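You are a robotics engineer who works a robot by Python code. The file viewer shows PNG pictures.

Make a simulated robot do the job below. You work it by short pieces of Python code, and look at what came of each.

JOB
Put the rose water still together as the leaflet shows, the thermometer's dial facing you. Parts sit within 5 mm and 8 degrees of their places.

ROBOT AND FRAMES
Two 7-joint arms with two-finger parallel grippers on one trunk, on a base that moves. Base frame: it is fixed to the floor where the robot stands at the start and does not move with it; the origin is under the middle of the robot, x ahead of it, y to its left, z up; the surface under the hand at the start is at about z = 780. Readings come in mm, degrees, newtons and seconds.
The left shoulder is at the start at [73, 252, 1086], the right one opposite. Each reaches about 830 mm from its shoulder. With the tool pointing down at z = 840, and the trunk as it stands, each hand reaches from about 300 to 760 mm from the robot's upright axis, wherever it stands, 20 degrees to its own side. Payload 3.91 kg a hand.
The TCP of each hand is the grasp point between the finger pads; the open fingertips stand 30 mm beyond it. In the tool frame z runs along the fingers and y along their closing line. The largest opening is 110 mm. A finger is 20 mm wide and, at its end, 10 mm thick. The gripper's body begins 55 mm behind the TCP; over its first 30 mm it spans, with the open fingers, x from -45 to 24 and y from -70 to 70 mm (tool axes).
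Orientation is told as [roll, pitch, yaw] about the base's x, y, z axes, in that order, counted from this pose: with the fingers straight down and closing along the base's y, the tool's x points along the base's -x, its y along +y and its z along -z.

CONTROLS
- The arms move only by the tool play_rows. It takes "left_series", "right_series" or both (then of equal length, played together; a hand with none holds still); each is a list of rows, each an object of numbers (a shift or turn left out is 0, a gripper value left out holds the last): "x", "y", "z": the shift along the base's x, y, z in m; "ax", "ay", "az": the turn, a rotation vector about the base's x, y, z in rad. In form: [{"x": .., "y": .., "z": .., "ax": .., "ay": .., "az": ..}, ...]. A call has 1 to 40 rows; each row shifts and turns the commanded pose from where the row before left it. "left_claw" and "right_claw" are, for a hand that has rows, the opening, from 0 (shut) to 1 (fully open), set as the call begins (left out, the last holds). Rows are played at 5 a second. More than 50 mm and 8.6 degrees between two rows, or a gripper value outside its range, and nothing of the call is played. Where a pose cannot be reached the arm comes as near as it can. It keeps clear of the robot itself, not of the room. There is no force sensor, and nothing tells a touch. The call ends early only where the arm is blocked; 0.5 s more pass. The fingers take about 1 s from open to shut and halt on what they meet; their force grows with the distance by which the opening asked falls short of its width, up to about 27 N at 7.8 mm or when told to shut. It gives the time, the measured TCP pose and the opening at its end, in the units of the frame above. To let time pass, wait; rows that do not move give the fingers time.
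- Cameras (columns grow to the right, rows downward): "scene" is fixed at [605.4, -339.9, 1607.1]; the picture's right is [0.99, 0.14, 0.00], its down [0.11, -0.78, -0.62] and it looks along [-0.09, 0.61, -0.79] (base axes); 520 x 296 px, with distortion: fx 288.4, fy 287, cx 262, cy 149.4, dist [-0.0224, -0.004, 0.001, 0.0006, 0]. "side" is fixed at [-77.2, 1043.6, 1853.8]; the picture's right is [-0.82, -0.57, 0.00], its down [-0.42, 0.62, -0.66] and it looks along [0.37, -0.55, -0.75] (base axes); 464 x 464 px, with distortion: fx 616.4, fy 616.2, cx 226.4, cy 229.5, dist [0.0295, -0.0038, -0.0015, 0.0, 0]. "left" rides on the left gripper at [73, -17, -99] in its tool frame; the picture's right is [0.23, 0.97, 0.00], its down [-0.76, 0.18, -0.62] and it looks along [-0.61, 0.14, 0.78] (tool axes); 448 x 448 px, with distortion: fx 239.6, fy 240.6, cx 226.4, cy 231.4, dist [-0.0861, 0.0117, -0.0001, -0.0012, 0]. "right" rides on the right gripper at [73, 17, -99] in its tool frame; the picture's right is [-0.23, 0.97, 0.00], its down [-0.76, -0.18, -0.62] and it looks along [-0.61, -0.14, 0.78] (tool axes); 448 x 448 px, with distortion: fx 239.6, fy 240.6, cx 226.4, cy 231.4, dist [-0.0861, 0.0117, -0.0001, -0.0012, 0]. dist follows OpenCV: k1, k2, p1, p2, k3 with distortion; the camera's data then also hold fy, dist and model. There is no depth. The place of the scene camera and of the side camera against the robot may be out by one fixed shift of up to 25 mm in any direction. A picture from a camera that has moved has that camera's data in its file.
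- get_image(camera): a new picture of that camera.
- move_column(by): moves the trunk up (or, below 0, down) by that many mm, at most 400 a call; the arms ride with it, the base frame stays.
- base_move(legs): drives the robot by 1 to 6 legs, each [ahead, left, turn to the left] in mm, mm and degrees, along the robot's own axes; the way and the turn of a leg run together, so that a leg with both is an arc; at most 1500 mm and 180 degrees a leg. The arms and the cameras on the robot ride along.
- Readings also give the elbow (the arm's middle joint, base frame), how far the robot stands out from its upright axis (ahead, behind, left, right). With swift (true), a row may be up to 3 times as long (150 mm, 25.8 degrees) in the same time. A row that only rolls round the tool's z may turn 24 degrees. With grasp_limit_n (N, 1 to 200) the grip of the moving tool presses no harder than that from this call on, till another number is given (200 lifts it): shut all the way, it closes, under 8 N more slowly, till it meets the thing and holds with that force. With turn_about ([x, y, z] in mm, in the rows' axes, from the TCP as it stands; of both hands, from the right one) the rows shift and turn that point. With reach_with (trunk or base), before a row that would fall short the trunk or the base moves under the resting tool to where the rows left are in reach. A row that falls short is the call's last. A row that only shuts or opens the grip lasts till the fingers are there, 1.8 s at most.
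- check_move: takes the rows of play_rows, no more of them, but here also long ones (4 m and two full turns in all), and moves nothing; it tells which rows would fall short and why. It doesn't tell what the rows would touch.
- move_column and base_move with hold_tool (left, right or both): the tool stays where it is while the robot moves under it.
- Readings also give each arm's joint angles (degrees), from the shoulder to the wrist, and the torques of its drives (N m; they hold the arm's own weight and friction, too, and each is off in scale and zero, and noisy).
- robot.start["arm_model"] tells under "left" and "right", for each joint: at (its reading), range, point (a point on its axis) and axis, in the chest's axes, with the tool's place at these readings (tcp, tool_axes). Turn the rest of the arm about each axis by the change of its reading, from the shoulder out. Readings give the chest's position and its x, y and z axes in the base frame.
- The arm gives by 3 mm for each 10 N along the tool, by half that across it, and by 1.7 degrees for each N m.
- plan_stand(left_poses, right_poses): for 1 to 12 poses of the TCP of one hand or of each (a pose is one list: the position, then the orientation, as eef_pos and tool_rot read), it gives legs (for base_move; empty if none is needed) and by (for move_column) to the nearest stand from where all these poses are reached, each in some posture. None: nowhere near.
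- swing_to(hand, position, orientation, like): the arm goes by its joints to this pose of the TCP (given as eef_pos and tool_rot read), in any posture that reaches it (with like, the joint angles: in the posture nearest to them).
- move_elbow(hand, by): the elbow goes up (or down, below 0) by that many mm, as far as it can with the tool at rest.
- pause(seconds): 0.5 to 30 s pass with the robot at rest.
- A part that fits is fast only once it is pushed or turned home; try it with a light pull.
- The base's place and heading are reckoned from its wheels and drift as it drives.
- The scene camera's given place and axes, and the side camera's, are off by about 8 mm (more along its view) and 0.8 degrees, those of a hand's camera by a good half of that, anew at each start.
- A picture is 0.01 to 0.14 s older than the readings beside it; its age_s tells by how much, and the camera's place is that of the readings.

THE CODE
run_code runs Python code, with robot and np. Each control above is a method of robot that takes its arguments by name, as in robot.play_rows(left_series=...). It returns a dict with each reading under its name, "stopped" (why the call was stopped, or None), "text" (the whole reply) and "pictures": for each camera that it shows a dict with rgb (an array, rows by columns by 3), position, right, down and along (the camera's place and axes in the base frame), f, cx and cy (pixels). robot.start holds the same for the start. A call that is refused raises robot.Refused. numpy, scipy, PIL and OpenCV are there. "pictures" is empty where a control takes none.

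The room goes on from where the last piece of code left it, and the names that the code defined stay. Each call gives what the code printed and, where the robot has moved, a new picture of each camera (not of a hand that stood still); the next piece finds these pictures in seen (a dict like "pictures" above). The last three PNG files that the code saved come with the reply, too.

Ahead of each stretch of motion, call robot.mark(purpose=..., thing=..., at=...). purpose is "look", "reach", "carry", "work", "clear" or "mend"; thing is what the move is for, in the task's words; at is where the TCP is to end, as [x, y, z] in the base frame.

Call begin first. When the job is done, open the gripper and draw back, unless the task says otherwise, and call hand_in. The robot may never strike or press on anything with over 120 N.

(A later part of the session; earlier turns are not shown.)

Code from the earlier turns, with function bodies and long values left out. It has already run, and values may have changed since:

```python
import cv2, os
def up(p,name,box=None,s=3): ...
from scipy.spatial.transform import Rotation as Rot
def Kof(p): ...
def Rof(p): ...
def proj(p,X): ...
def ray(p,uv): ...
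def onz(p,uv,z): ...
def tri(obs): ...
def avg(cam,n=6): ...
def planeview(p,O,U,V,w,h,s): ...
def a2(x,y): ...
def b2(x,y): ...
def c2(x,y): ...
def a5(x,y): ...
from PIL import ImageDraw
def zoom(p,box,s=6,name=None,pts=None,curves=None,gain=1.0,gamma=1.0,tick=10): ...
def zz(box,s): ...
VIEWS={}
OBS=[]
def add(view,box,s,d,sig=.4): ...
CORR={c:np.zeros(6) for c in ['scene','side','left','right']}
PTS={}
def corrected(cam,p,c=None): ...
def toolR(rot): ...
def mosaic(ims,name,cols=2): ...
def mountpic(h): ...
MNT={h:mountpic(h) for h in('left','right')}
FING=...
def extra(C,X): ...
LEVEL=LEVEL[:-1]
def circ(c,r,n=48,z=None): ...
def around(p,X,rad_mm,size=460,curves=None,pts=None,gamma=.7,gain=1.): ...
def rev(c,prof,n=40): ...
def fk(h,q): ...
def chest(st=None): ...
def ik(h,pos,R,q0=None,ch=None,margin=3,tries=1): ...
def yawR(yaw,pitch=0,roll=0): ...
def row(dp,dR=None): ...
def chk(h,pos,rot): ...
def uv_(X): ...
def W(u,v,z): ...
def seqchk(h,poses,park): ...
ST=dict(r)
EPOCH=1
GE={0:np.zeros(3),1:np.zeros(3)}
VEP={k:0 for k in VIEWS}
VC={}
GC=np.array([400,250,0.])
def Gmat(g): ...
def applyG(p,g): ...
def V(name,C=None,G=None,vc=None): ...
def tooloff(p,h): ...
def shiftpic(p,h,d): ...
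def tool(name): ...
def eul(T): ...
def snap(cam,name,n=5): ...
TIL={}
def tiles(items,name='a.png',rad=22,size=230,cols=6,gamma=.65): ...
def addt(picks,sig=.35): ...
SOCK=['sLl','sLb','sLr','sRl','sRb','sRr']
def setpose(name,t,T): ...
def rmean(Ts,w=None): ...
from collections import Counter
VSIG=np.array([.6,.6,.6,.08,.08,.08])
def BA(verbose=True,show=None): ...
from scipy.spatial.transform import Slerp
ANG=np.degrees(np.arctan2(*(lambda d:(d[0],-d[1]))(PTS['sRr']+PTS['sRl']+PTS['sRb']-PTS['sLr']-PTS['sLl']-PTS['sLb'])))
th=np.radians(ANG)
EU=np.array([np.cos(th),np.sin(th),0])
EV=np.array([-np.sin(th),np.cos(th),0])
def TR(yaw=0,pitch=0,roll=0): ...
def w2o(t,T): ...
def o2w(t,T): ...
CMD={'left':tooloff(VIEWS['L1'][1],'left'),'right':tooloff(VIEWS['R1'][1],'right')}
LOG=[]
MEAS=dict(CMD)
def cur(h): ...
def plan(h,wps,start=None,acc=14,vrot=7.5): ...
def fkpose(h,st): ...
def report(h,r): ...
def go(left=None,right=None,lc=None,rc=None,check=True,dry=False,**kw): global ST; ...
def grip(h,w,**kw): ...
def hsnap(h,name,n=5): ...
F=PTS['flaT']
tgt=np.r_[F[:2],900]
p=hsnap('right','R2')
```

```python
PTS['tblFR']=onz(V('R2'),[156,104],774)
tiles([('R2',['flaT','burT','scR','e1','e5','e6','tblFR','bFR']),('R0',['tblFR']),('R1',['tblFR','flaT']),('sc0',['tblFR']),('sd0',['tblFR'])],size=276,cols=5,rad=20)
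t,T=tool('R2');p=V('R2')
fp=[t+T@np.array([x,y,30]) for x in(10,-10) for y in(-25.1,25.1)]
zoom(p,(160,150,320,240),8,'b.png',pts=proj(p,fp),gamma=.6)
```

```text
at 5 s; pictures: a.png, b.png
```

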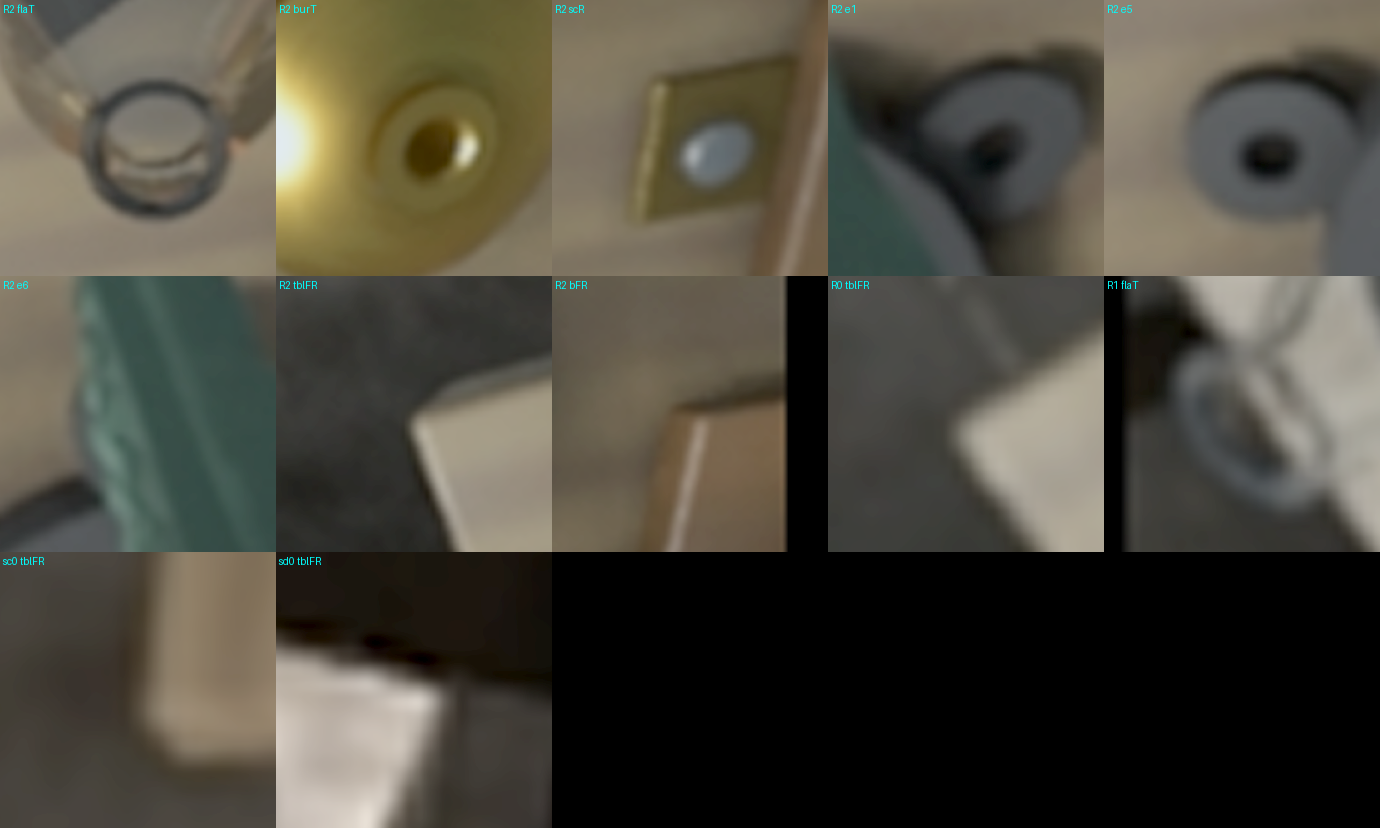

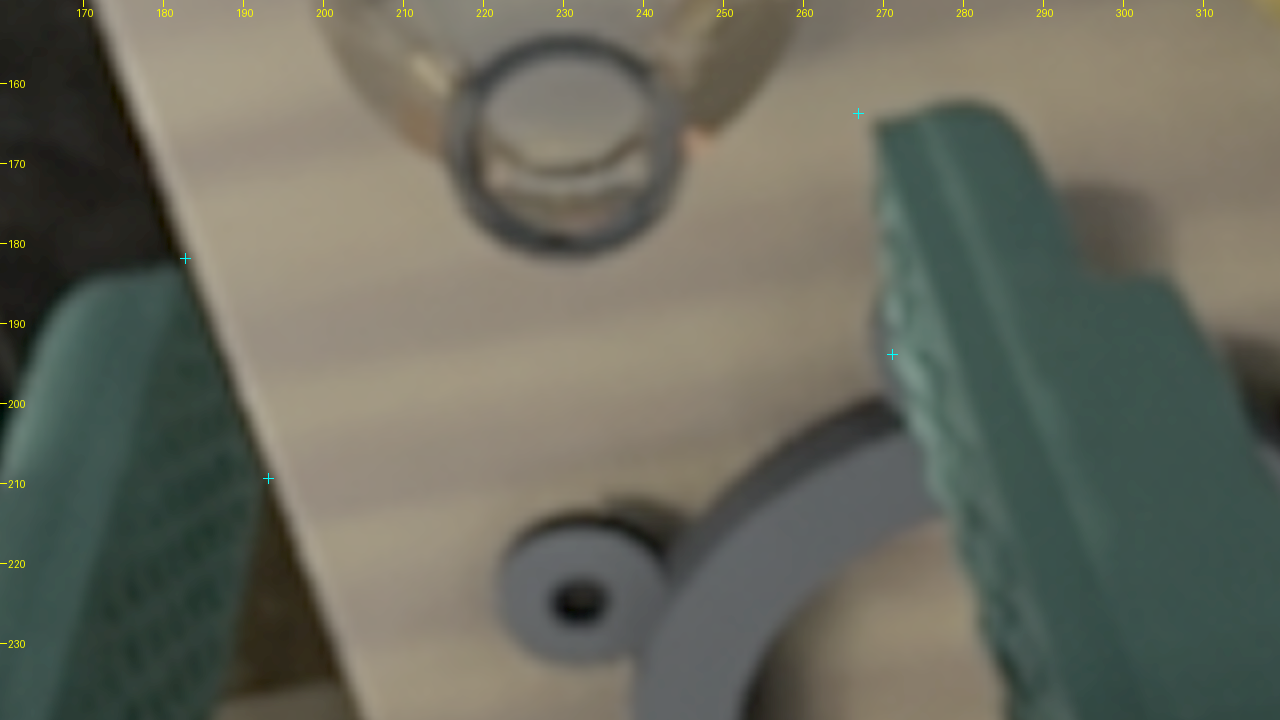

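```python
addt([(156,149),(440,148),(718,154,.5),(1271,152),(410,422,.6),(699,414,.7),(949,432,.6),(1253,423,.6)])
fz=zz((160,150),8)
FING+=[('right',(10,25.1,30),fz(873,122)),('right',(10,-25.1,30),fz(186,264)),('right',(-10,-25.1,30),fz(261,481))]
FP=np.zeros(3)
def fpt(P_,fp): return [P_[0]+np.sign(P_[0])*fp[0],P_[1]+np.sign(P_[1])*fp[1],P_[2]+fp[2]]
import inspect
def BA(verbose=True,show=None):
    cams=list(CORR);cnt=Counter(o[1] for o in OBS);names=[n for n in cnt if cnt[n]>=2]
    for n in names:
        if n not in PTS: PTS[n]=tri([(V(o[0]),o[2]) for o in OBS if o[1]==n])[0]
    idx={n:i for i,n in enumerate(names)};byv={}
    for o in OBS:
        if o[1] in idx: byv.setdefault(o[0],[]).append(o)
    hv=[v for v in byv if VIEWS[v][0] in('left','right')];eps=[e for e in GE if e>0]
    x0=np.concatenate([CORR[c] for c in cams]+[FP]+[GE[e] for e in eps]+[VC.get(v,np.zeros(6)) for v in hv]+[PTS[n] for n in names])
    oG=27;oV=oG+3*len(eps);oP=oV+6*len(hv)
    sig={'scene':[17]*3+[.6]*3,'side':[17]*3+[.6]*3,'left':[3]*3+[.35]*3,'right':[3]*3+[.35]*3}
    def un(x):
        C={c:x[6*i:6*i+6] for i,c in enumerate(cams)};G={0:np.zeros(3)};G.update({e:x[oG+3*i:oG+3*i+3] for i,e in enumerate(eps)})
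        return C,G,{v:x[oV+6*i:oV+6*i+6] for i,v in enumerate(hv)},x[oP:].reshape(-1,3)
    blocks=[]
    for v,os_ in byv.items():
        cam=VIEWS[v][0];ii=[idx[o[1]] for o in os_];uv=np.array([o[2] for o in os_]);sg=np.array([o[3] for o in os_])[:,None]
        cols=list(range(6*cams.index(cam),6*cams.index(cam)+6))+[oP+3*i+k for i in set(ii) for k in range(3)]
        if v in hv:
            cols+=list(range(oV+6*hv.index(v),oV+6*hv.index(v)+6))
            if VEP[v]>0: cols+=list(range(oG+3*eps.index(VEP[v]),oG+3*eps.index(VEP[v])+3))
        def f(x,v=v,ii=ii,uv=uv,sg=sg):
            C,G,vc,X=un(x);return ((proj(V(v,C,G,vc),X[ii])-uv)/sg).ravel()
        blocks.append((f,cols))
    ff=lambda x:np.concatenate([(proj(corrected(h,MNT[h],x[12:18] if h=='left' else x[18:24]),fpt(P_,x[24:27]))[0]-np.array(uv))/.5 for h,P_,uv in FING])
    blocks.append((ff,list(range(12,27))))
    w=np.zeros(oP);w[:24]=1/np.concatenate([sig[c] for c in cams]);w[24:27]=1/np.array([.7,.7,.7]);w[oG:oV]=np.tile([1/15,1/15,1/1.5],len(eps));w[oV:oP]=np.concatenate([1/VS.get(v,VSIG) for v in hv])
    A=[np.r_[np.eye(oP)[i]*w[i],np.zeros(3*len(names))] for i in range(oP)]
    for g in LEVEL:
        ii=[oP+3*idx[n]+2 for n in g if n in idx]
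        for i in ii:
            a=np.zeros(len(x0));a[ii]=-1/len(ii);a[i]+=1;A.append(a/.15)
    A=np.array(A);x=x0.copy()
    for it in range(5):
        rs=[];Js=[]
        for f,cols in blocks:
            r0=f(x);J=np.zeros((len(r0),len(x)))
            for c in cols:
                y=x.copy();y[c]+=1e-3;J[:,c]=(f(y)-r0)/1e-3
            ww=1/(1+(r0/2)**2)**.25 if it else np.ones(len(r0));rs.append(r0*ww);Js.append(J*ww[:,None])
        J=np.vstack(Js+[A]);r_=np.concatenate(rs+[A@x]);H=J.T@J;dx=-np.linalg.solve(H,J.T@r_);x+=dx
        if np.abs(dx).max()<.01: break
    C,G,vc,X=un(x);CORR.update(C);GE.update(G);VC.update(vc);FP[:]=x[24:27]
    for n in names: PTS[n]=X[idx[n]]
    sdv=np.sqrt(np.diag(np.linalg.inv(H)))
    if verbose:
        for i,c in enumerate(cams[2:],2): print(c,np.array2string(CORR[c],precision=2),np.array2string(sdv[6*i:6*i+6],precision=2))
        print({e:GE[e].round(2).tolist() for e in eps},'finger',FP.round(2).tolist(),'res',np.sqrt(np.mean(ff(x)**2)).round(2)*.5)
        D=[(o[0],o[1],proj(V(o[0]),PTS[o[1]])[0]-o[2]) for o in OBS if o[1] in idx];print('rms',np.sqrt(np.mean([d[2]**2 for d in D])).round(3),[(v,n,e.round(1).tolist()) for v,n,e in D if np.abs(e).max()>.9])
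        print({v:np.round(VC[v],2).tolist() for v in hv[-4:]})
        for n in (show or []): print(n,uv_(PTS[n]),sdv[oP+3*idx[n]:oP+3*idx[n]+3],end='; ')
        print()
VS={}
BA(show=SOCK+['cL','cR','burT','flaT','bFL','scL','tblFR'])
print(uv_(tool('R2')[0]),uv_(cur('right')[0]))
```

```text
left [-3.46  0.6  -0.24  0.25 -0.14  0.04] [0.4  0.66 0.99 0.19 0.12 0.09]
right [-1.13  3.87  1.66 -0.31  0.11 -0.03] [0.33 0.59 1.05 0.15 0.11 0.09]
{1: [0.31, -2.74, -0.34]} finger [-0.16, 0.81, 0.05] res 0.43
rms 0.189 [('R1', 'bBL', [-0.5, 1.0]), ('L1', 'bFL', [-1.0, -0.3])]
{'R0': [-0.01, 0.08, 0.1, 0.0, -0.01, -0.01], 'R1': [-0.03, 0.23, 0.09, 0.01, -0.01, -0.01], 'L1': [0.04, -0.12, 0.17, -0.01, -0.0, 0.03], 'R2': [-0.01, -0.12, -0.13, -0.01, 0.01, -0.02]}
sLl [378.1 329.5 801.4] [1.  0.7 1.3]; sLb [476.6 272.1 801.4] [1.1 0.8 1.3]; sLr [378.  215.3 801.4] [1.  0.7 1.3]; sRl [378.  119.5 801.4] [1.  0.7 1.3]; sRb [476.8  62.8 801.4] [1.2 0.7 1.3]; sRr [378.1   5.5 801.4] [1.1 0.7 1.3]; cL [410.7 272.  795.7] [1.2 0.9 1.6]; cR [410.1  62.8 795.7] [1.2 0.9 1.6]; burT [ 356.3 -112.2  820.4] [1.1 0.7 1.3]; flaT [ 356.  -207.2  842.3] [1.2 0.8 1.5]; bFL [351.7 366.3 788.7] [1.1 0.8 1.4]; scL [411.  378.5 784.5] [1.1 0.8 1.4]; tblFR [ 311.5 -260.4  786.1] [1.6 2.1 6.1]; 
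[ 355.8 -209.   901.4] [ 356.6 -209.2  900. ]
at 5 s; pictures: none, as the robot has not moved
```

```python
F=PTS['flaT'].copy()
r=go(right=[(np.r_[F[:2],857.5]+.4*EU,TR(),25)])
r=grip('right',0,grasp_limit_n=12)
p=hsnap('right','R3');t,T=tool('R3')
print('flask in tool',T.T@(F-t))
mosaic([around(p,F-[0,0,20],45,690,curves=rev(F,[(10.5,F[2]),(28,781)]))],'a.png',1)
```

```text
right cmd [ 356.4 -207.2  857.5] | eef [0.2, 3.0, -0.5] [-0.1, 0.1, -0.14] cam [-0.2, 1.2, -0.3] [-0.1, -0.11, -0.04] fk [0.2, 1.8, 0.1] [-0.08, 0.02, -0.06] | grip 50.4 q [109.0, 84.0, -87.0, 143.0, -98.0, 86.0, -121.0] tq [8.35, 2.65, 6.08, 0.87, 0.03, 0.04, -0.03] chest [67.5, 149.5, 1095.0]
rows 4 t 6.4
right cmd [ 356.4 -207.2  857.5] | eef [0.2, 3.0, -0.3] [-0.1, -0.0, -0.14] cam [-0.2, 1.1, -0.2] [-0.1, -0.14, -0.04] fk [-0.1, 2.1, 0.2] [-0.07, 0.02, 0.04] | grip 22.1 q [109.0, 84.0, -87.0, 143.0, -98.0, 86.0, -121.0] tq [7.92, 1.99, 5.58, 0.57, 0.02, -0.06, -0.02] chest [67.6, 149.5, 1095.0]
rows 1 t 8.1
flask in tool [ 0.4 -2.  14.9]
at 8 s; pictures: scene, right, side, a.png
```

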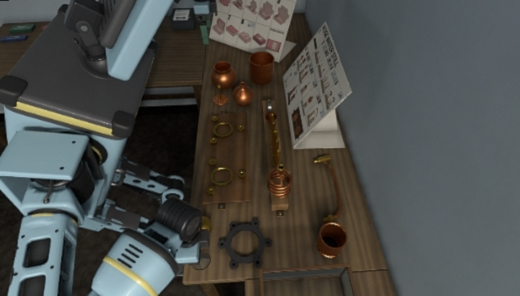

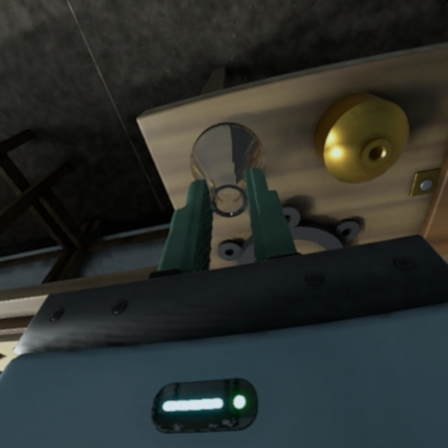

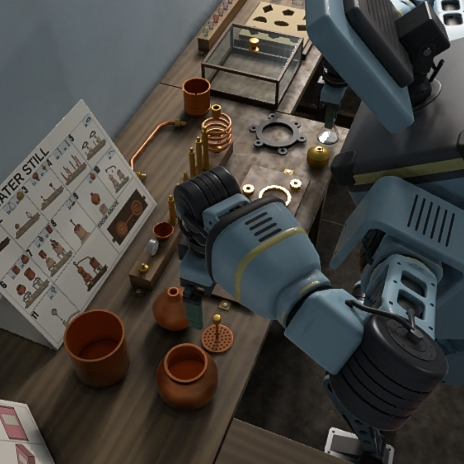

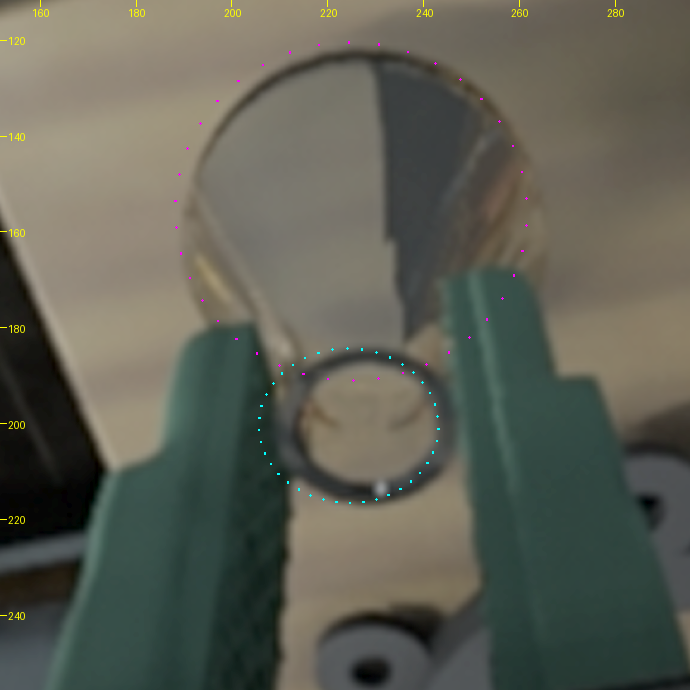

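```python
def seat(k): return np.mean([PTS['s'+k+j] for j in 'lbr'],0)
c=seat('R');print(uv_(c),uv_(PTS['cR']))
robot.mark(purpose='carry',thing='flask',at=np.r_[c[:2],869].round().tolist())
p0=cur('right')[0]
r=go(right=[(p0+[0,0,70],None,35,35),(np.r_[c[:2],927.5]+.4*EU,TR(),45,35),(np.r_[c[:2],890]+.4*EU,None,25)])
p=hsnap('right','R4');t,T=tool('R4')
tiles([('R4',SOCK+['scR','bFR','bBR','burT'])],size=276,cols=5)
fb=t+T@np.array([.4,0,80]);ft=t+T@np.array([.4,0,15])
mosaic([around(p,PTS['cR']+[0,0,15],50,900,curves=[circ(fb,28),circ(ft,11),circ(np.r_[c[:2],795.5],30),circ(np.r_[c[:2],795.5],38)])],'b.png',1)
```

```text
[411.   62.6 801.4] [410.1  62.8 795.7]
right cmd [411.4  62.6 890. ] | eef [-0.4, 1.4, -0.4] [-0.1, -0.0, -0.24] cam [0.2, 2.2, 1.2] [-0.15, -0.12, -0.03] fk [-0.7, 2.2, 0.0] [-0.05, -0.06, -0.1] | grip 21.6 q [117.0, 26.0, -88.0, 124.0, -92.0, 92.0, -82.0] tq [16.56, 0.53, 7.36, 0.18, 0.0, 0.0, -0.07] chest [65.1, 149.7, 1097.7]
rows 12 t 11.1
at 11 s; pictures: scene, right, side, a.png, b.png
```

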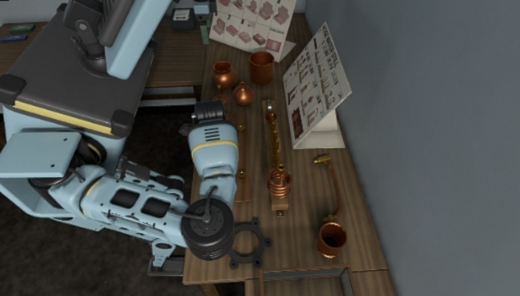

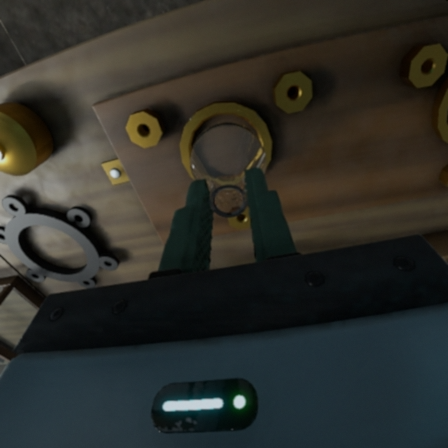

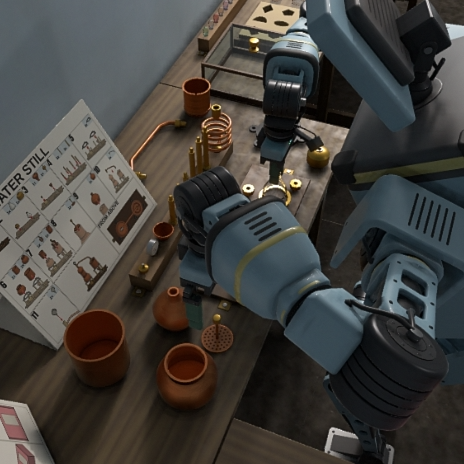

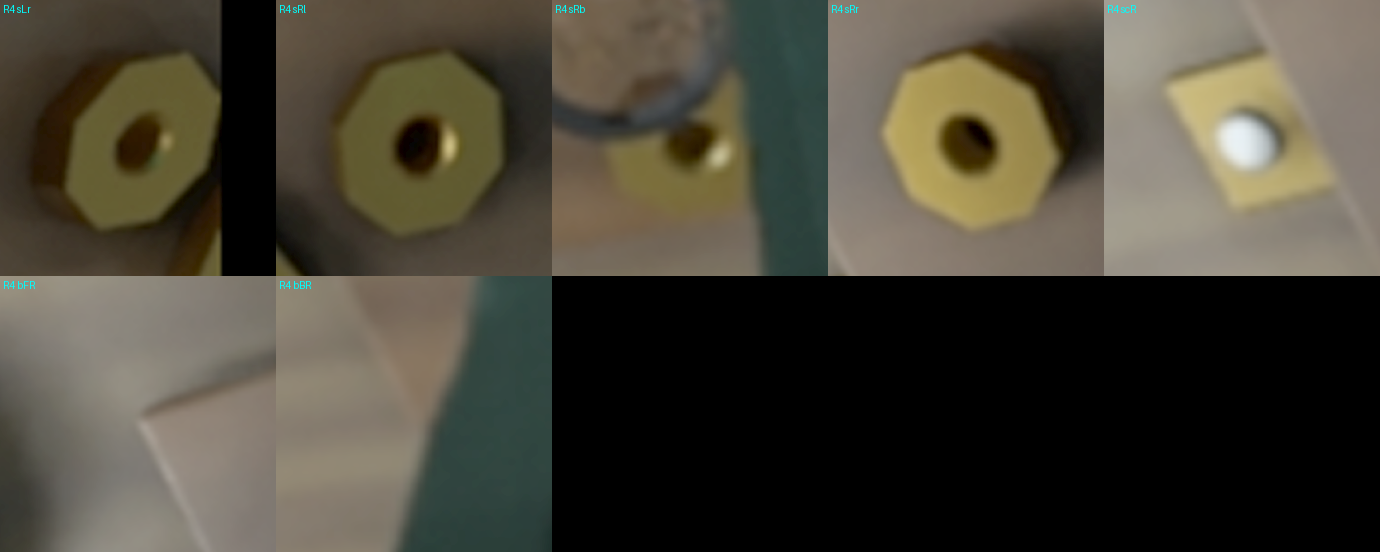

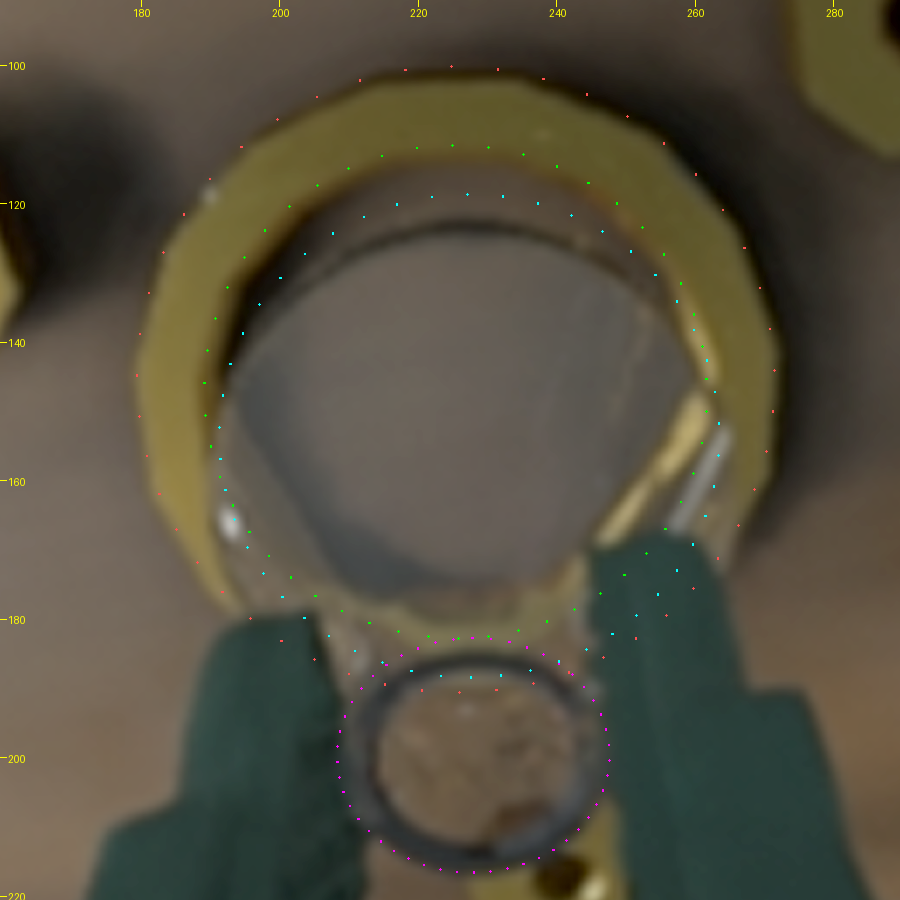

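```python
addt([(143,142),(424,145),(698,146,.6),(971,143),(1249,141,.5),(137,415,.7)],sig=.3)
OBS.append(('R4','cR',proj(V('R4'),np.r_[seat('R')[:2],795.5])[0]+np.array([.6,.5]),.7))
BA(show=SOCK+['cL','cR','burT','flaT','bFL','scL','tblFR'])
t,T=tool('R4');print(uv_(t),uv_(cur('right')[0]),uv_(seat('R')))
```

```text
left [-3.46  0.53 -0.24  0.22 -0.14  0.03] [0.39 0.63 0.98 0.17 0.12 0.09]
right [-1.23  3.81  1.69 -0.33  0.14 -0.02] [0.32 0.57 1.05 0.14 0.1  0.08]
{1: [0.31, -2.87, -0.31]} finger [-0.16, 0.8, 0.04] res 0.43
rms 0.195 [('R1', 'bBL', [-0.4, 1.0]), ('L1', 'bFL', [-1.1, -0.3])]
{'R1': [-0.03, 0.26, 0.13, 0.01, -0.01, -0.03], 'L1': [0.08, -0.09, 0.21, -0.01, -0.0, 0.03], 'R2': [-0.03, 0.02, -0.1, -0.0, 0.01, -0.02], 'R4': [-0.02, -0.19, -0.15, 0.0, -0.0, 0.03]}
sLl [378.2 329.4 801.6] [1.  0.7 1.2]; sLb [476.7 272.1 801.6] [1.1 0.7 1.2]; sLr [378.1 215.2 801.6] [1.  0.7 1.2]; sRl [378.2 119.8 801.6] [0.9 0.6 1.2]; sRb [477.   62.9 801.6] [1.1 0.7 1.2]; sRr [378.2   5.5 801.6] [1.  0.7 1.2]; cL [410.8 272.1 796.2] [1.1 0.9 1.5]; cR [410.8  62.8 796.2] [1.1 0.8 1.5]; burT [ 356.4 -112.2  820.3] [1.  0.7 1.3]; flaT [ 356.3 -207.2  842.2] [1.1 0.8 1.5]; bFL [351.8 366.2 789.1] [1.  0.8 1.3]; scL [411.1 378.5 784.6] [1.1 0.8 1.3]; tblFR [ 311.7 -260.6  785.7] [1.6 2.1 6. ]; 
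[411.2  64.1 890.2] [411.4  62.5 890. ] [411.1  62.7 801.6]
at 11 s; pictures: none, as the robot has not moved
```

```python
def nudge(h,view,part_tool,target,dz=0):
    """commanded position that puts the tool-frame point part_tool over target (xy)"""
    t,T=tool(view);d=np.array(target)-(t+T@np.array(part_tool,float));d[2]=dz
    print('correction',uv_(d));return cur(h)[0]+d
q=nudge('right','R4',[0,0,80],seat('R'))
r=go(right=[(np.r_[q[:2],884],None,12,4),(np.r_[q[:2],868.8],None,7)])
p=hsnap('right','R5');t,T=tool('R5');c=seat('R')
fb=t+T@np.array([0,0,73]);ft=t+T@np.array([0,0,15])
mosaic([around(p,PTS['cR']+[0,0,15],50,800,curves=[circ(fb,28),circ(ft,10.4),circ(np.r_[c[:2],796],29),circ(np.r_[c[:2],796],37)])],'b.png',1)
```

```text
correction [-0.2 -1.2  0. ]
right cmd [411.2  61.3 868.8] | eef [0.1, -0.8, -0.3] [-0.1, 0.1, -0.24] cam [-0.8, -0.4, 0.4] [-0.1, -0.03, -0.1] fk [-1.3, 1.5, -0.2] [-0.04, -0.01, -0.09] | grip 21.6 q [116.0, 27.0, -91.0, 125.0, -95.0, 90.0, -82.0] tq [16.81, 0.45, 7.27, 0.61, -0.04, -0.08, -0.03] chest [65.5, 150.5, 1096.1]
rows 4 t 12.1
at 12 s; pictures: scene, right, side, b.png
```

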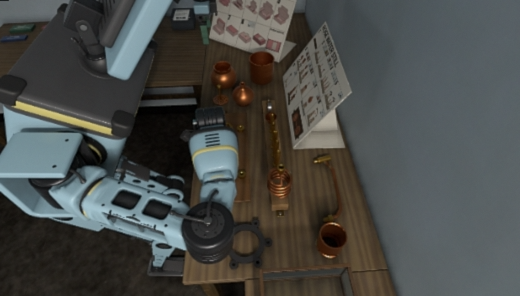

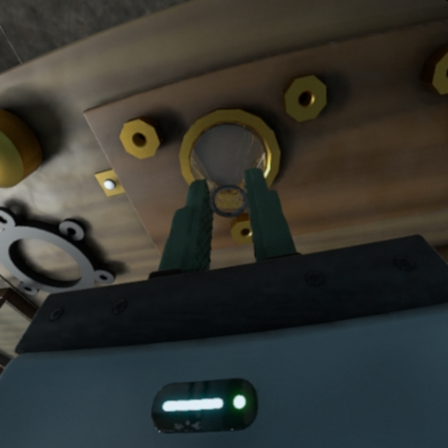

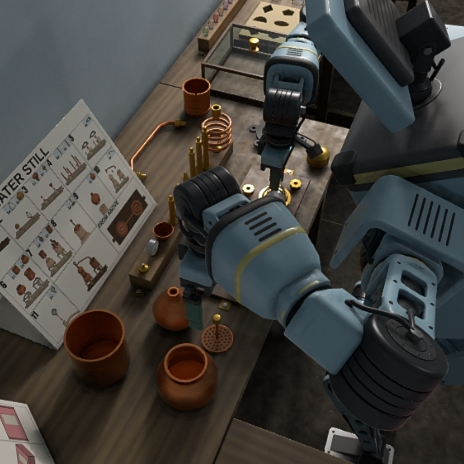

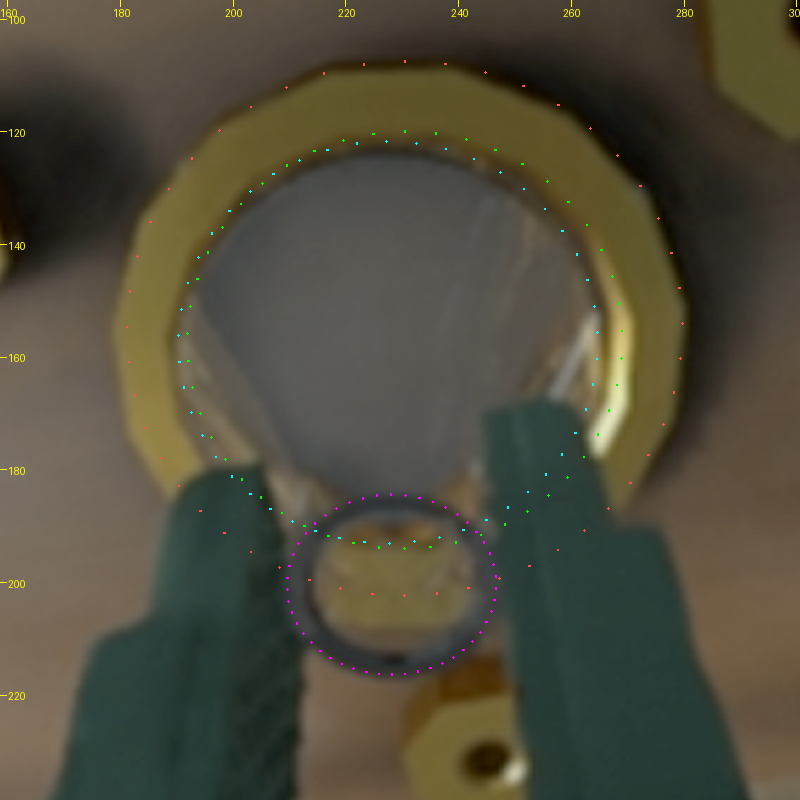

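```python
def flow(a,b,box):
    """sub-pixel shift of a patch from picture a to picture b"""
    A=cv2.cvtColor(VIEWS[a][1]['rgb'],cv2.COLOR_RGB2GRAY).astype(np.float32);B=cv2.cvtColor(VIEWS[b][1]['rgb'],cv2.COLOR_RGB2GRAY).astype(np.float32)
    x0,y0,x1,y1=box;Tm=A[y0:y1,x0:x1];m=12;X0,Y0=max(0,x0-m),max(0,y0-m)
    sc_=cv2.matchTemplate(B[Y0:y1+m,X0:x1+m],Tm,cv2.TM_CCOEFF_NORMED);_,_,_,l=cv2.minMaxLoc(sc_)
    M=np.array([[1,0,X0+l[0]],[0,1,Y0+l[1]]],np.float32)
    try: cc,M=cv2.findTransformECC(Tm,B,M,cv2.MOTION_TRANSLATION,(3,60,1e-5),None,1)
    except Exception: cc=-1
    return np.round([M[0,2]-x0,M[1,2]-y0,cc],2).tolist()
robot.mark(purpose='work',thing='flask (press into its seat)',at=(cur('right')[0]+[0,0,-2]).round().tolist())
r=go(right=[(cur('right')[0]+[0,0,-2],None,4)])
p=hsnap('right','R6')
print('neck',flow('R5','R6',(214,184,243,196)),'socket L',flow('R5','R6',(282,72,330,124)),'socket R',flow('R5','R6',(118,115,164,162)),'flask R4-5',flow('R4','R5',(214,184,243,190)))
print(proj(V('R5'),PTS['sRl']+[0,0,2])-proj(V('R5'),PTS['sRl']),proj(V('R5'),PTS['sRr']+[0,0,2])-proj(V('R5'),PTS['sRr']))
```

```text
right cmd [411.2  61.3 866.8] | eef [0.6, 1.0, 1.8] [-0.1, -0.0, -0.14] cam [0.9, 0.7, 1.0] [-0.17, -0.09, -0.01] fk [-0.5, 2.2, 0.7] [-0.02, -0.06, -0.08] | grip 21.6 q [116.0, 26.0, -91.0, 124.0, -95.0, 90.0, -82.0] tq [15.56, 0.33, 6.77, 0.63, -0.09, 0.0, 0.01] chest [65.5, 150.6, 1096.1]
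rows 1 t 12.6
neck [0.44, 0.42, 0.76] socket L [-0.87, -1.2, 1.0] socket R [-2.33, -0.69, 1.0] flask R4-5 [-0.22, -0.14, 0.69]
[[0.9 0.6]] [[-0.8  0.9]]
at 13 s; pictures: scene, side
```

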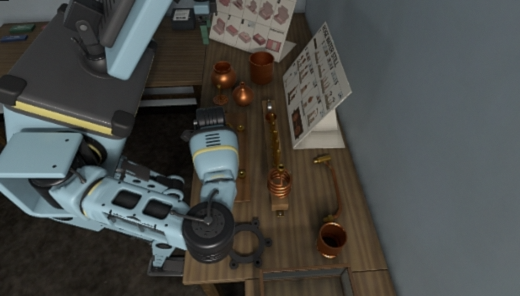

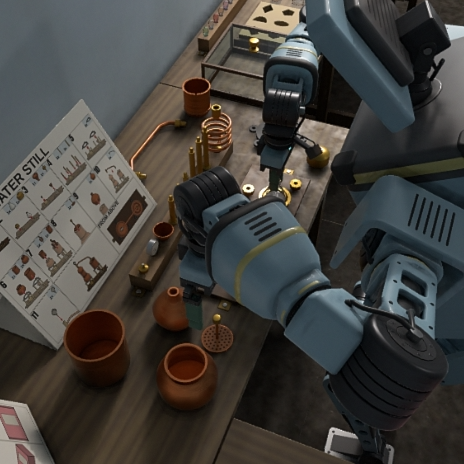

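```python
_plan=plan
WAIT=[0]
def plan(h,wps,**k):
    rows,end=_plan(h,wps,**k);return [row(np.zeros(3))]*WAIT[0]+rows,end
_go=go
def go(*a,wait=0,**k):
    WAIT[0]=wait
    try: return _go(*a,**k)
    finally: WAIT[0]=0
B=PTS['burT'].copy();p0=cur('right')[0]
robot.mark(purpose='clear',thing='flask',at=(p0+[0,0,40]).round().tolist())
r=go(right=[(np.r_[p0[:2],905],None,30)],rc=80,wait=2)
p=hsnap('right','R7')
robot.mark(purpose='reach',thing='burner',at=np.r_[B[:2],818].round().tolist())
r=go(right=[(np.r_[B[:2],905]-EV*1,TR(),45,45),(np.r_[B[:2],818]-EV*1,None,25)])
p=hsnap('right','R8');t,T=tool('R8');print('burner in tool',T.T@(B-t))
c=seat('R')
mosaic([around(V('R7'),c+[0,0,20],55,690,curves=[circ(np.r_[c[:2],854.2],10.4),circ(np.r_[c[:2],796],29),circ(np.r_[c[:2],796],37)]),around(p,B-[0,0,15],55,690,curves=rev(B,[(9,B[2]),(28,803),(28,783)]))],'b.png')
```

```text
right cmd [411.2  61.3 905. ] | eef [-1.2, 2.3, -0.1] [0.0, 0.0, -0.14] cam [0.1, 1.1, 0.3] [-0.05, -0.22, -0.02] fk [-1.9, 2.7, 0.2] [-0.05, -0.06, -0.13] | grip 79.8 q [119.0, 26.0, -87.0, 125.0, -90.0, 93.0, -82.0] tq [16.62, 0.27, 7.04, -0.31, 0.01, 0.05, 0.0] chest [65.5, 150.6, 1096.1]
rows 6 t 14.8
CHECK 10 right hand would fall short: row 6, 7 (row 6: joint 4 at its end (1 is at the shoulder); short by 20.0 mm and 0.0 degrees; another posture of the arm reaches the last pose; with reach_with the robot looks for a place from which the rows are in reach)
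burner in tool [  54.2 -175.2   84.7]
at 15 s; pictures: scene, right, side, b.png
```

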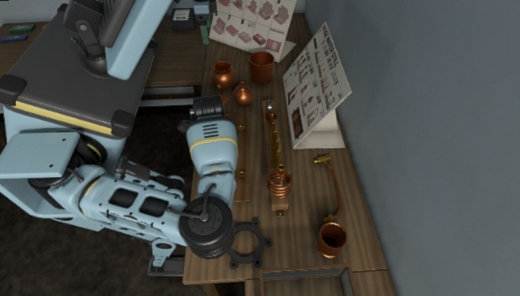

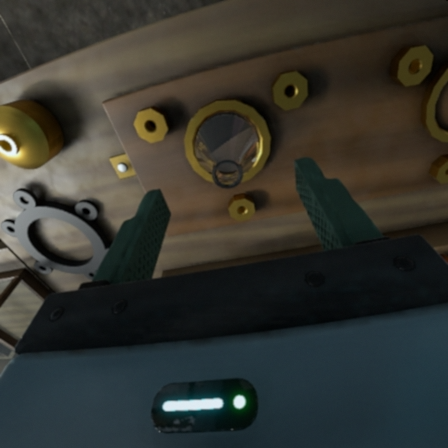

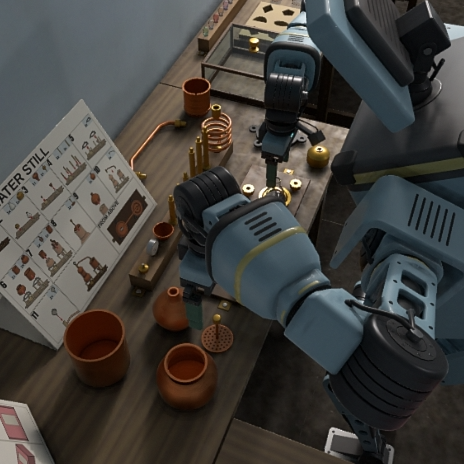

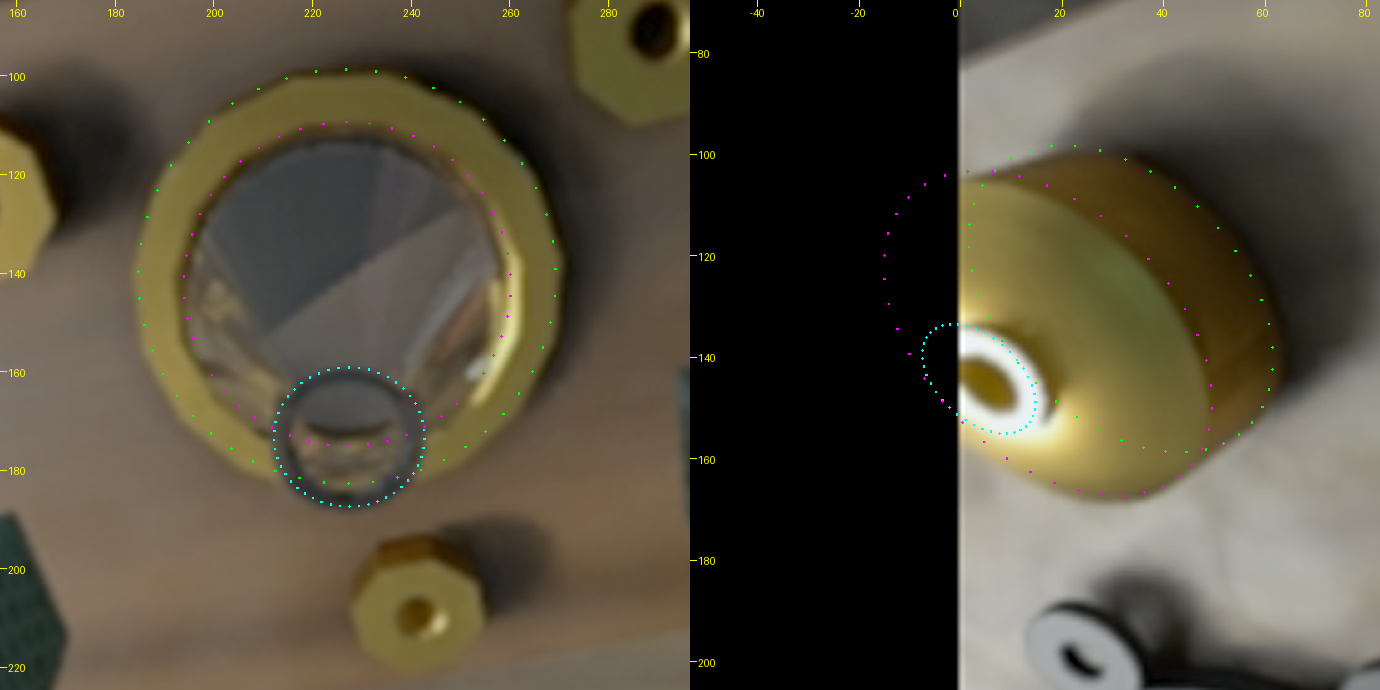

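```python
PTS['flask']=np.r_[seat('R')[:2],854.2]
Tb=TR(pitch=10);g=np.r_[B[:2],819]+3.8*EU-1*EV
r=go(right=[(g+[0,0,80]+8*EU,Tb,45,45),(g,None,25)])
p=hsnap('right','R8');t,T=tool('R8');print('burner in tool',T.T@(B-t))
mosaic([around(p,B-[0,0,15],55,690,curves=rev(B,[(9,B[2]),(28,803),(28,783)]))],'b.png',1)
```

```text
right cmd [ 360.2 -113.2  819. ] | eef [0.2, 1.2, -0.3] [0.1, 0.0, -0.13] cam [0.2, 1.9, 0.9] [0.07, -0.02, -0.05] fk [-0.7, 2.2, 0.2] [0.05, -0.07, -0.04] | grip 79.8 q [107.0, 61.0, -92.0, 137.0, -95.0, 88.0, -105.0] tq [11.77, 1.29, 5.66, 1.22, 0.08, -0.03, -0.03] chest [65.5, 150.5, 1095.8]
rows 10 t 17.1
burner in tool [ 4.2 -0.5 -0.3]
at 17 s; pictures: scene, right, side, b.png
```

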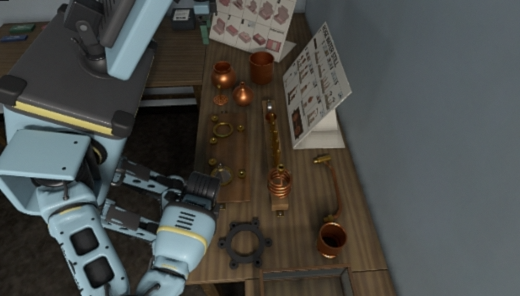

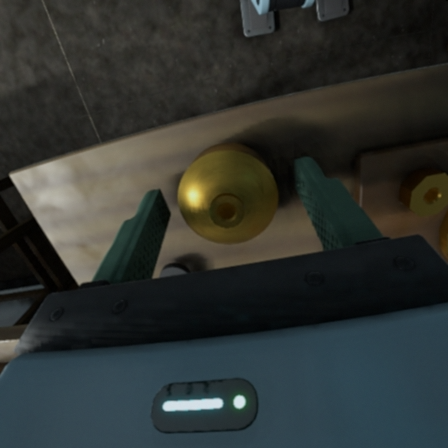

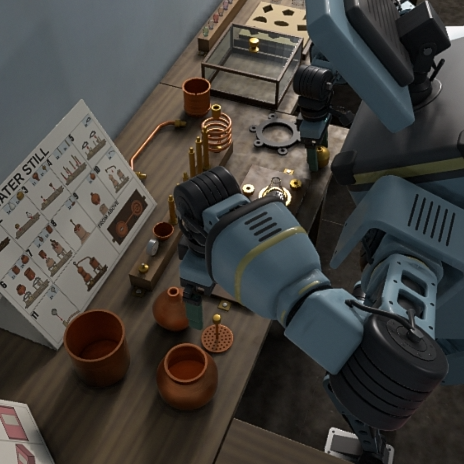

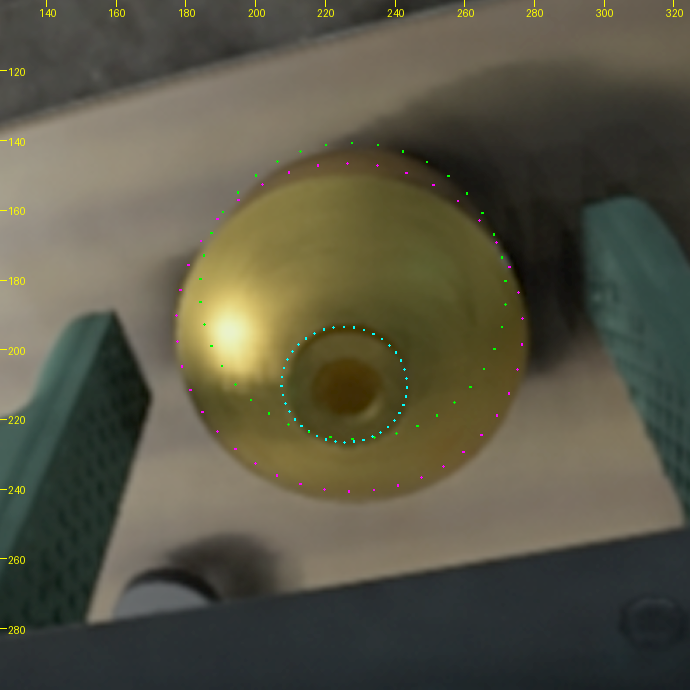

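```python
r=grip('right',0,grasp_limit_n=25)
p=hsnap('right','R9');print('burner shift',flow('R8','R9',(205,190,248,232)))
t,T=tool('R9');Bt=T.T@(B-t);Bt[1]=0
c=seat('L');p0=cur('right')[0];tgt=np.r_[c[:2],819+12+18]+4.2*EU-1.3*EV
robot.mark(purpose='carry',thing='burner',at=np.r_[tgt[:2],831].round().tolist())
r=go(right=[(p0+[0,0,108]+10*EU,None,40,45),(np.r_[tgt[:2],927],None,45,45),(tgt,None,25)])
p=hsnap('right','R10');t,T=tool('R10');b=t+T@Bt;print(uv_(b),uv_(c),'burner shift',flow('R9','R10',(205,190,248,232)))
tiles([('R10',SOCK+['scL','bFL','bBL','flask'])],size=276,cols=5)
mosaic([around(p,c+[0,0,15],55,800,curves=rev(b,[(9,b[2]),(28,b[2]-14.5)])+[circ(np.r_[c[:2],796],29.5),circ(np.r_[c[:2],796],37.5)])],'b.png',1)
```

```text
right cmd [ 360.2 -113.2  819. ] | eef [0.3, 1.3, -0.4] [0.1, -0.1, -0.13] cam [0.4, 2.0, 0.9] [0.08, -0.08, -0.05] fk [-0.8, 2.5, 0.2] [0.03, -0.17, -0.03] | grip 55.4 q [107.0, 61.0, -92.0, 137.0, -96.0, 88.0, -105.0] tq [12.02, 1.78, 5.98, 1.42, 0.12, 0.06, -0.02] chest [65.5, 150.6, 1095.7]
rows 1 t 18.2
burner shift [0.78, -0.15, 0.95]
right cmd [415.2 270.9 849. ] | eef [1.4, 1.9, 0.6] [0.0, -0.1, -0.11] cam [0.2, 0.5, 0.6] [0.07, -0.12, -0.12] fk [0.1, 0.9, 0.8] [0.01, -0.01, -0.0] | grip 55.4 q [115.0, -10.0, -93.0, 83.0, -86.0, 87.0, -88.0] tq [18.23, -0.4, 8.47, 0.38, 0.19, 0.0, -0.05] chest [66.3, 149.1, 1099.4]
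rows 17 t 22.1
[411.9 272.2 850.7] [411.  272.2 801.6] burner shift [-12.25, 5.23, 0.82]
at 22 s; pictures: scene, right, side, a.png, b.png
```

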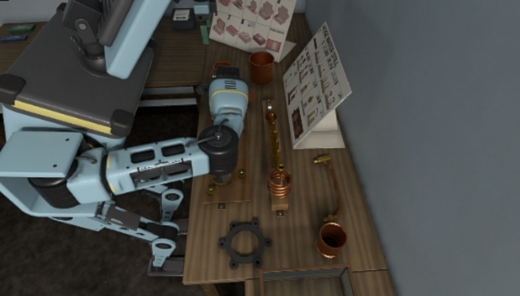

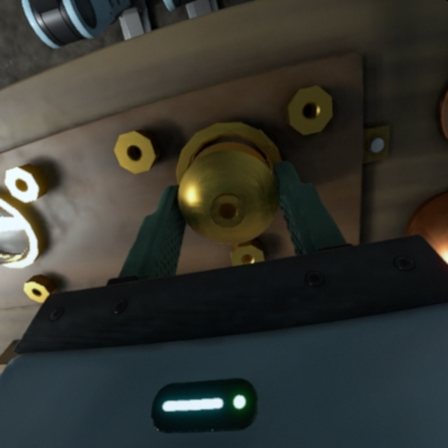

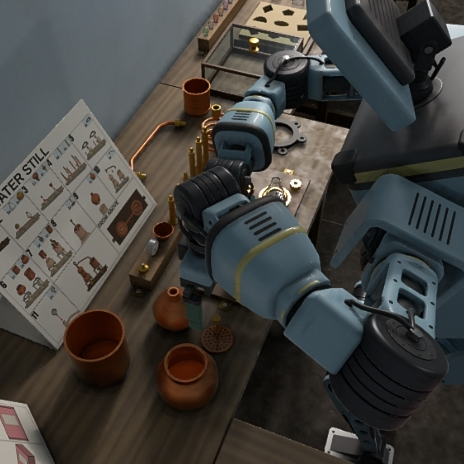

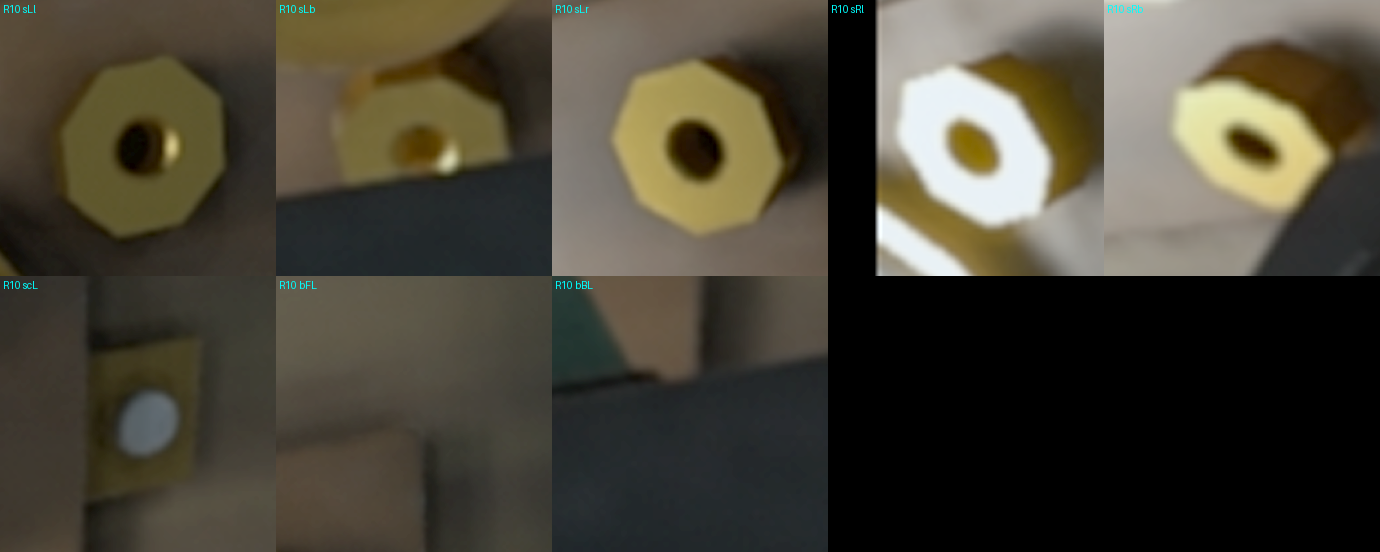

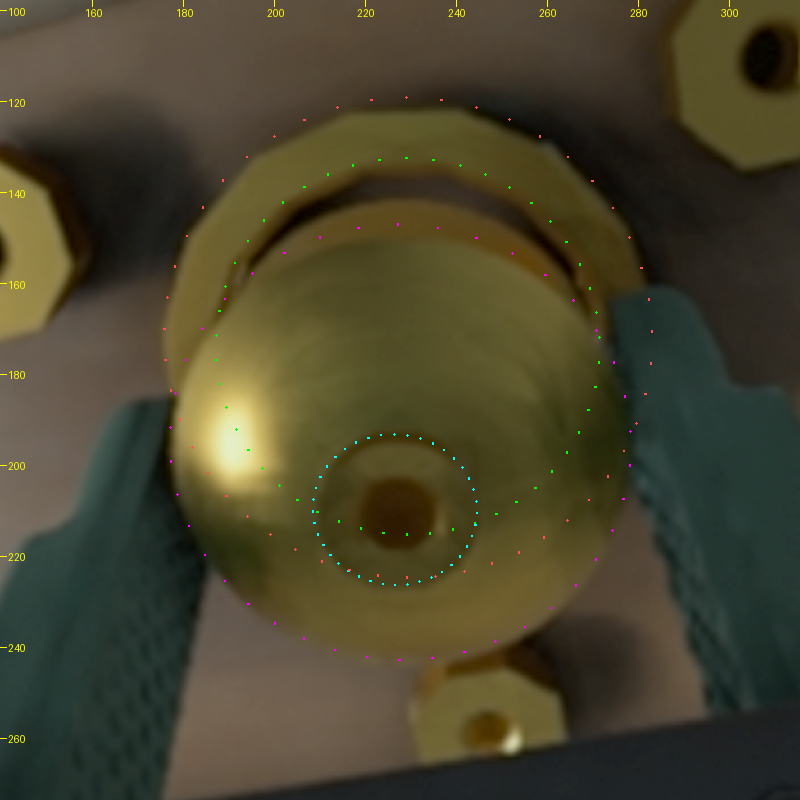

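```python
addt([(144,147),(424,150,.5),(697,147),(974,146),(1252,148),(148,424,.5)],sig=.3)
def abox(p,X,rad_mm,size):
    X=np.array(X,float);uv=proj(p,X)[0];d=(X-p['position'])@p['along'];r=max(6,int(rad_mm*p['f']/d));return zz((int(uv[0])-r,int(uv[1])-r),size/(2*r))
OBS.append(('R8','burT',abox(V('R8'),B-[0,0,15],55,690)(348,388),.4))
BA(show=SOCK+['burT'])
q=nudge('right','R10',Bt,seat('L'))
```

```text
left [-3.45  0.23  0.04  0.13 -0.15  0.04] [0.38 0.58 0.95 0.15 0.11 0.09]
right [-1.28  3.64  2.08 -0.36  0.16  0.01] [0.27 0.5  1.   0.12 0.08 0.07]
{1: [0.25, -3.0, -0.29]} finger [-0.18, 0.7, 0.12] res 0.435
rms 0.196 [('R1', 'bBL', [-0.4, 1.0]), ('L1', 'bFL', [-1.1, -0.3])]
{'R2': [-0.02, 0.19, -0.01, 0.01, 0.01, -0.02], 'R4': [0.17, -0.03, -0.06, 0.0, -0.01, 0.02], 'R10': [-0.44, -0.26, -0.33, -0.01, 0.03, 0.02], 'R8': [-0.01, -0.18, 0.0, 0.0, 0.0, 0.0]}
sLl [378.7 329.2 801.2] [0.9 0.7 1.1]; sLb [477.3 272.2 801.2] [0.9 0.7 1.1]; sLr [378.5 215.3 801.2] [0.8 0.6 1.1]; sRl [378.6 119.8 801.2] [0.8 0.6 1.1]; sRb [477.4  62.8 801.3] [0.9 0.7 1.1]; sRr [378.6   5.5 801.2] [0.9 0.7 1.1]; burT [ 356.8 -112.1  820. ] [0.9 0.7 1.2]; 
correction [0.2 0.4 0. ]
at 22 s; pictures: none, as the robot has not moved
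```

```python
r=go(right=[(np.r_[q[:2],842],None,12,4),(np.r_[q[:2],828.8],None,7)])
p=hsnap('right','R11');t,T=tool('R11');b=t+T@Bt;c=seat('L');print(uv_(b),uv_(c))
mosaic([around(p,c+[0,0,15],55,800,curves=rev(b,[(9,b[2]),(28,b[2]-14.5)])+[circ(np.r_[c[:2],795.7],29.5),circ(np.r_[c[:2],795.7],37.5)])],'b.png',1)
```

```text
right cmd [415.3 271.2 828.8] | eef [1.3, 1.7, 0.6] [-0.0, -0.0, -0.11] cam [1.1, 2.4, -0.8] [-0.04, -0.03, -0.02] fk [1.2, 1.6, 1.6] [0.04, -0.11, -0.09] | grip 55.4 q [113.0, -11.0, -95.0, 82.0, -87.0, 85.0, -88.0] tq [18.0, -2.06, 7.82, 0.73, 0.13, -0.05, 0.01] chest [66.3, 149.1, 1099.4]
rows 4 t 23.1
[412.4 273.2 829.8] [411.5 272.2 801.2]
at 23 s; pictures: scene, right, side, b.png
```

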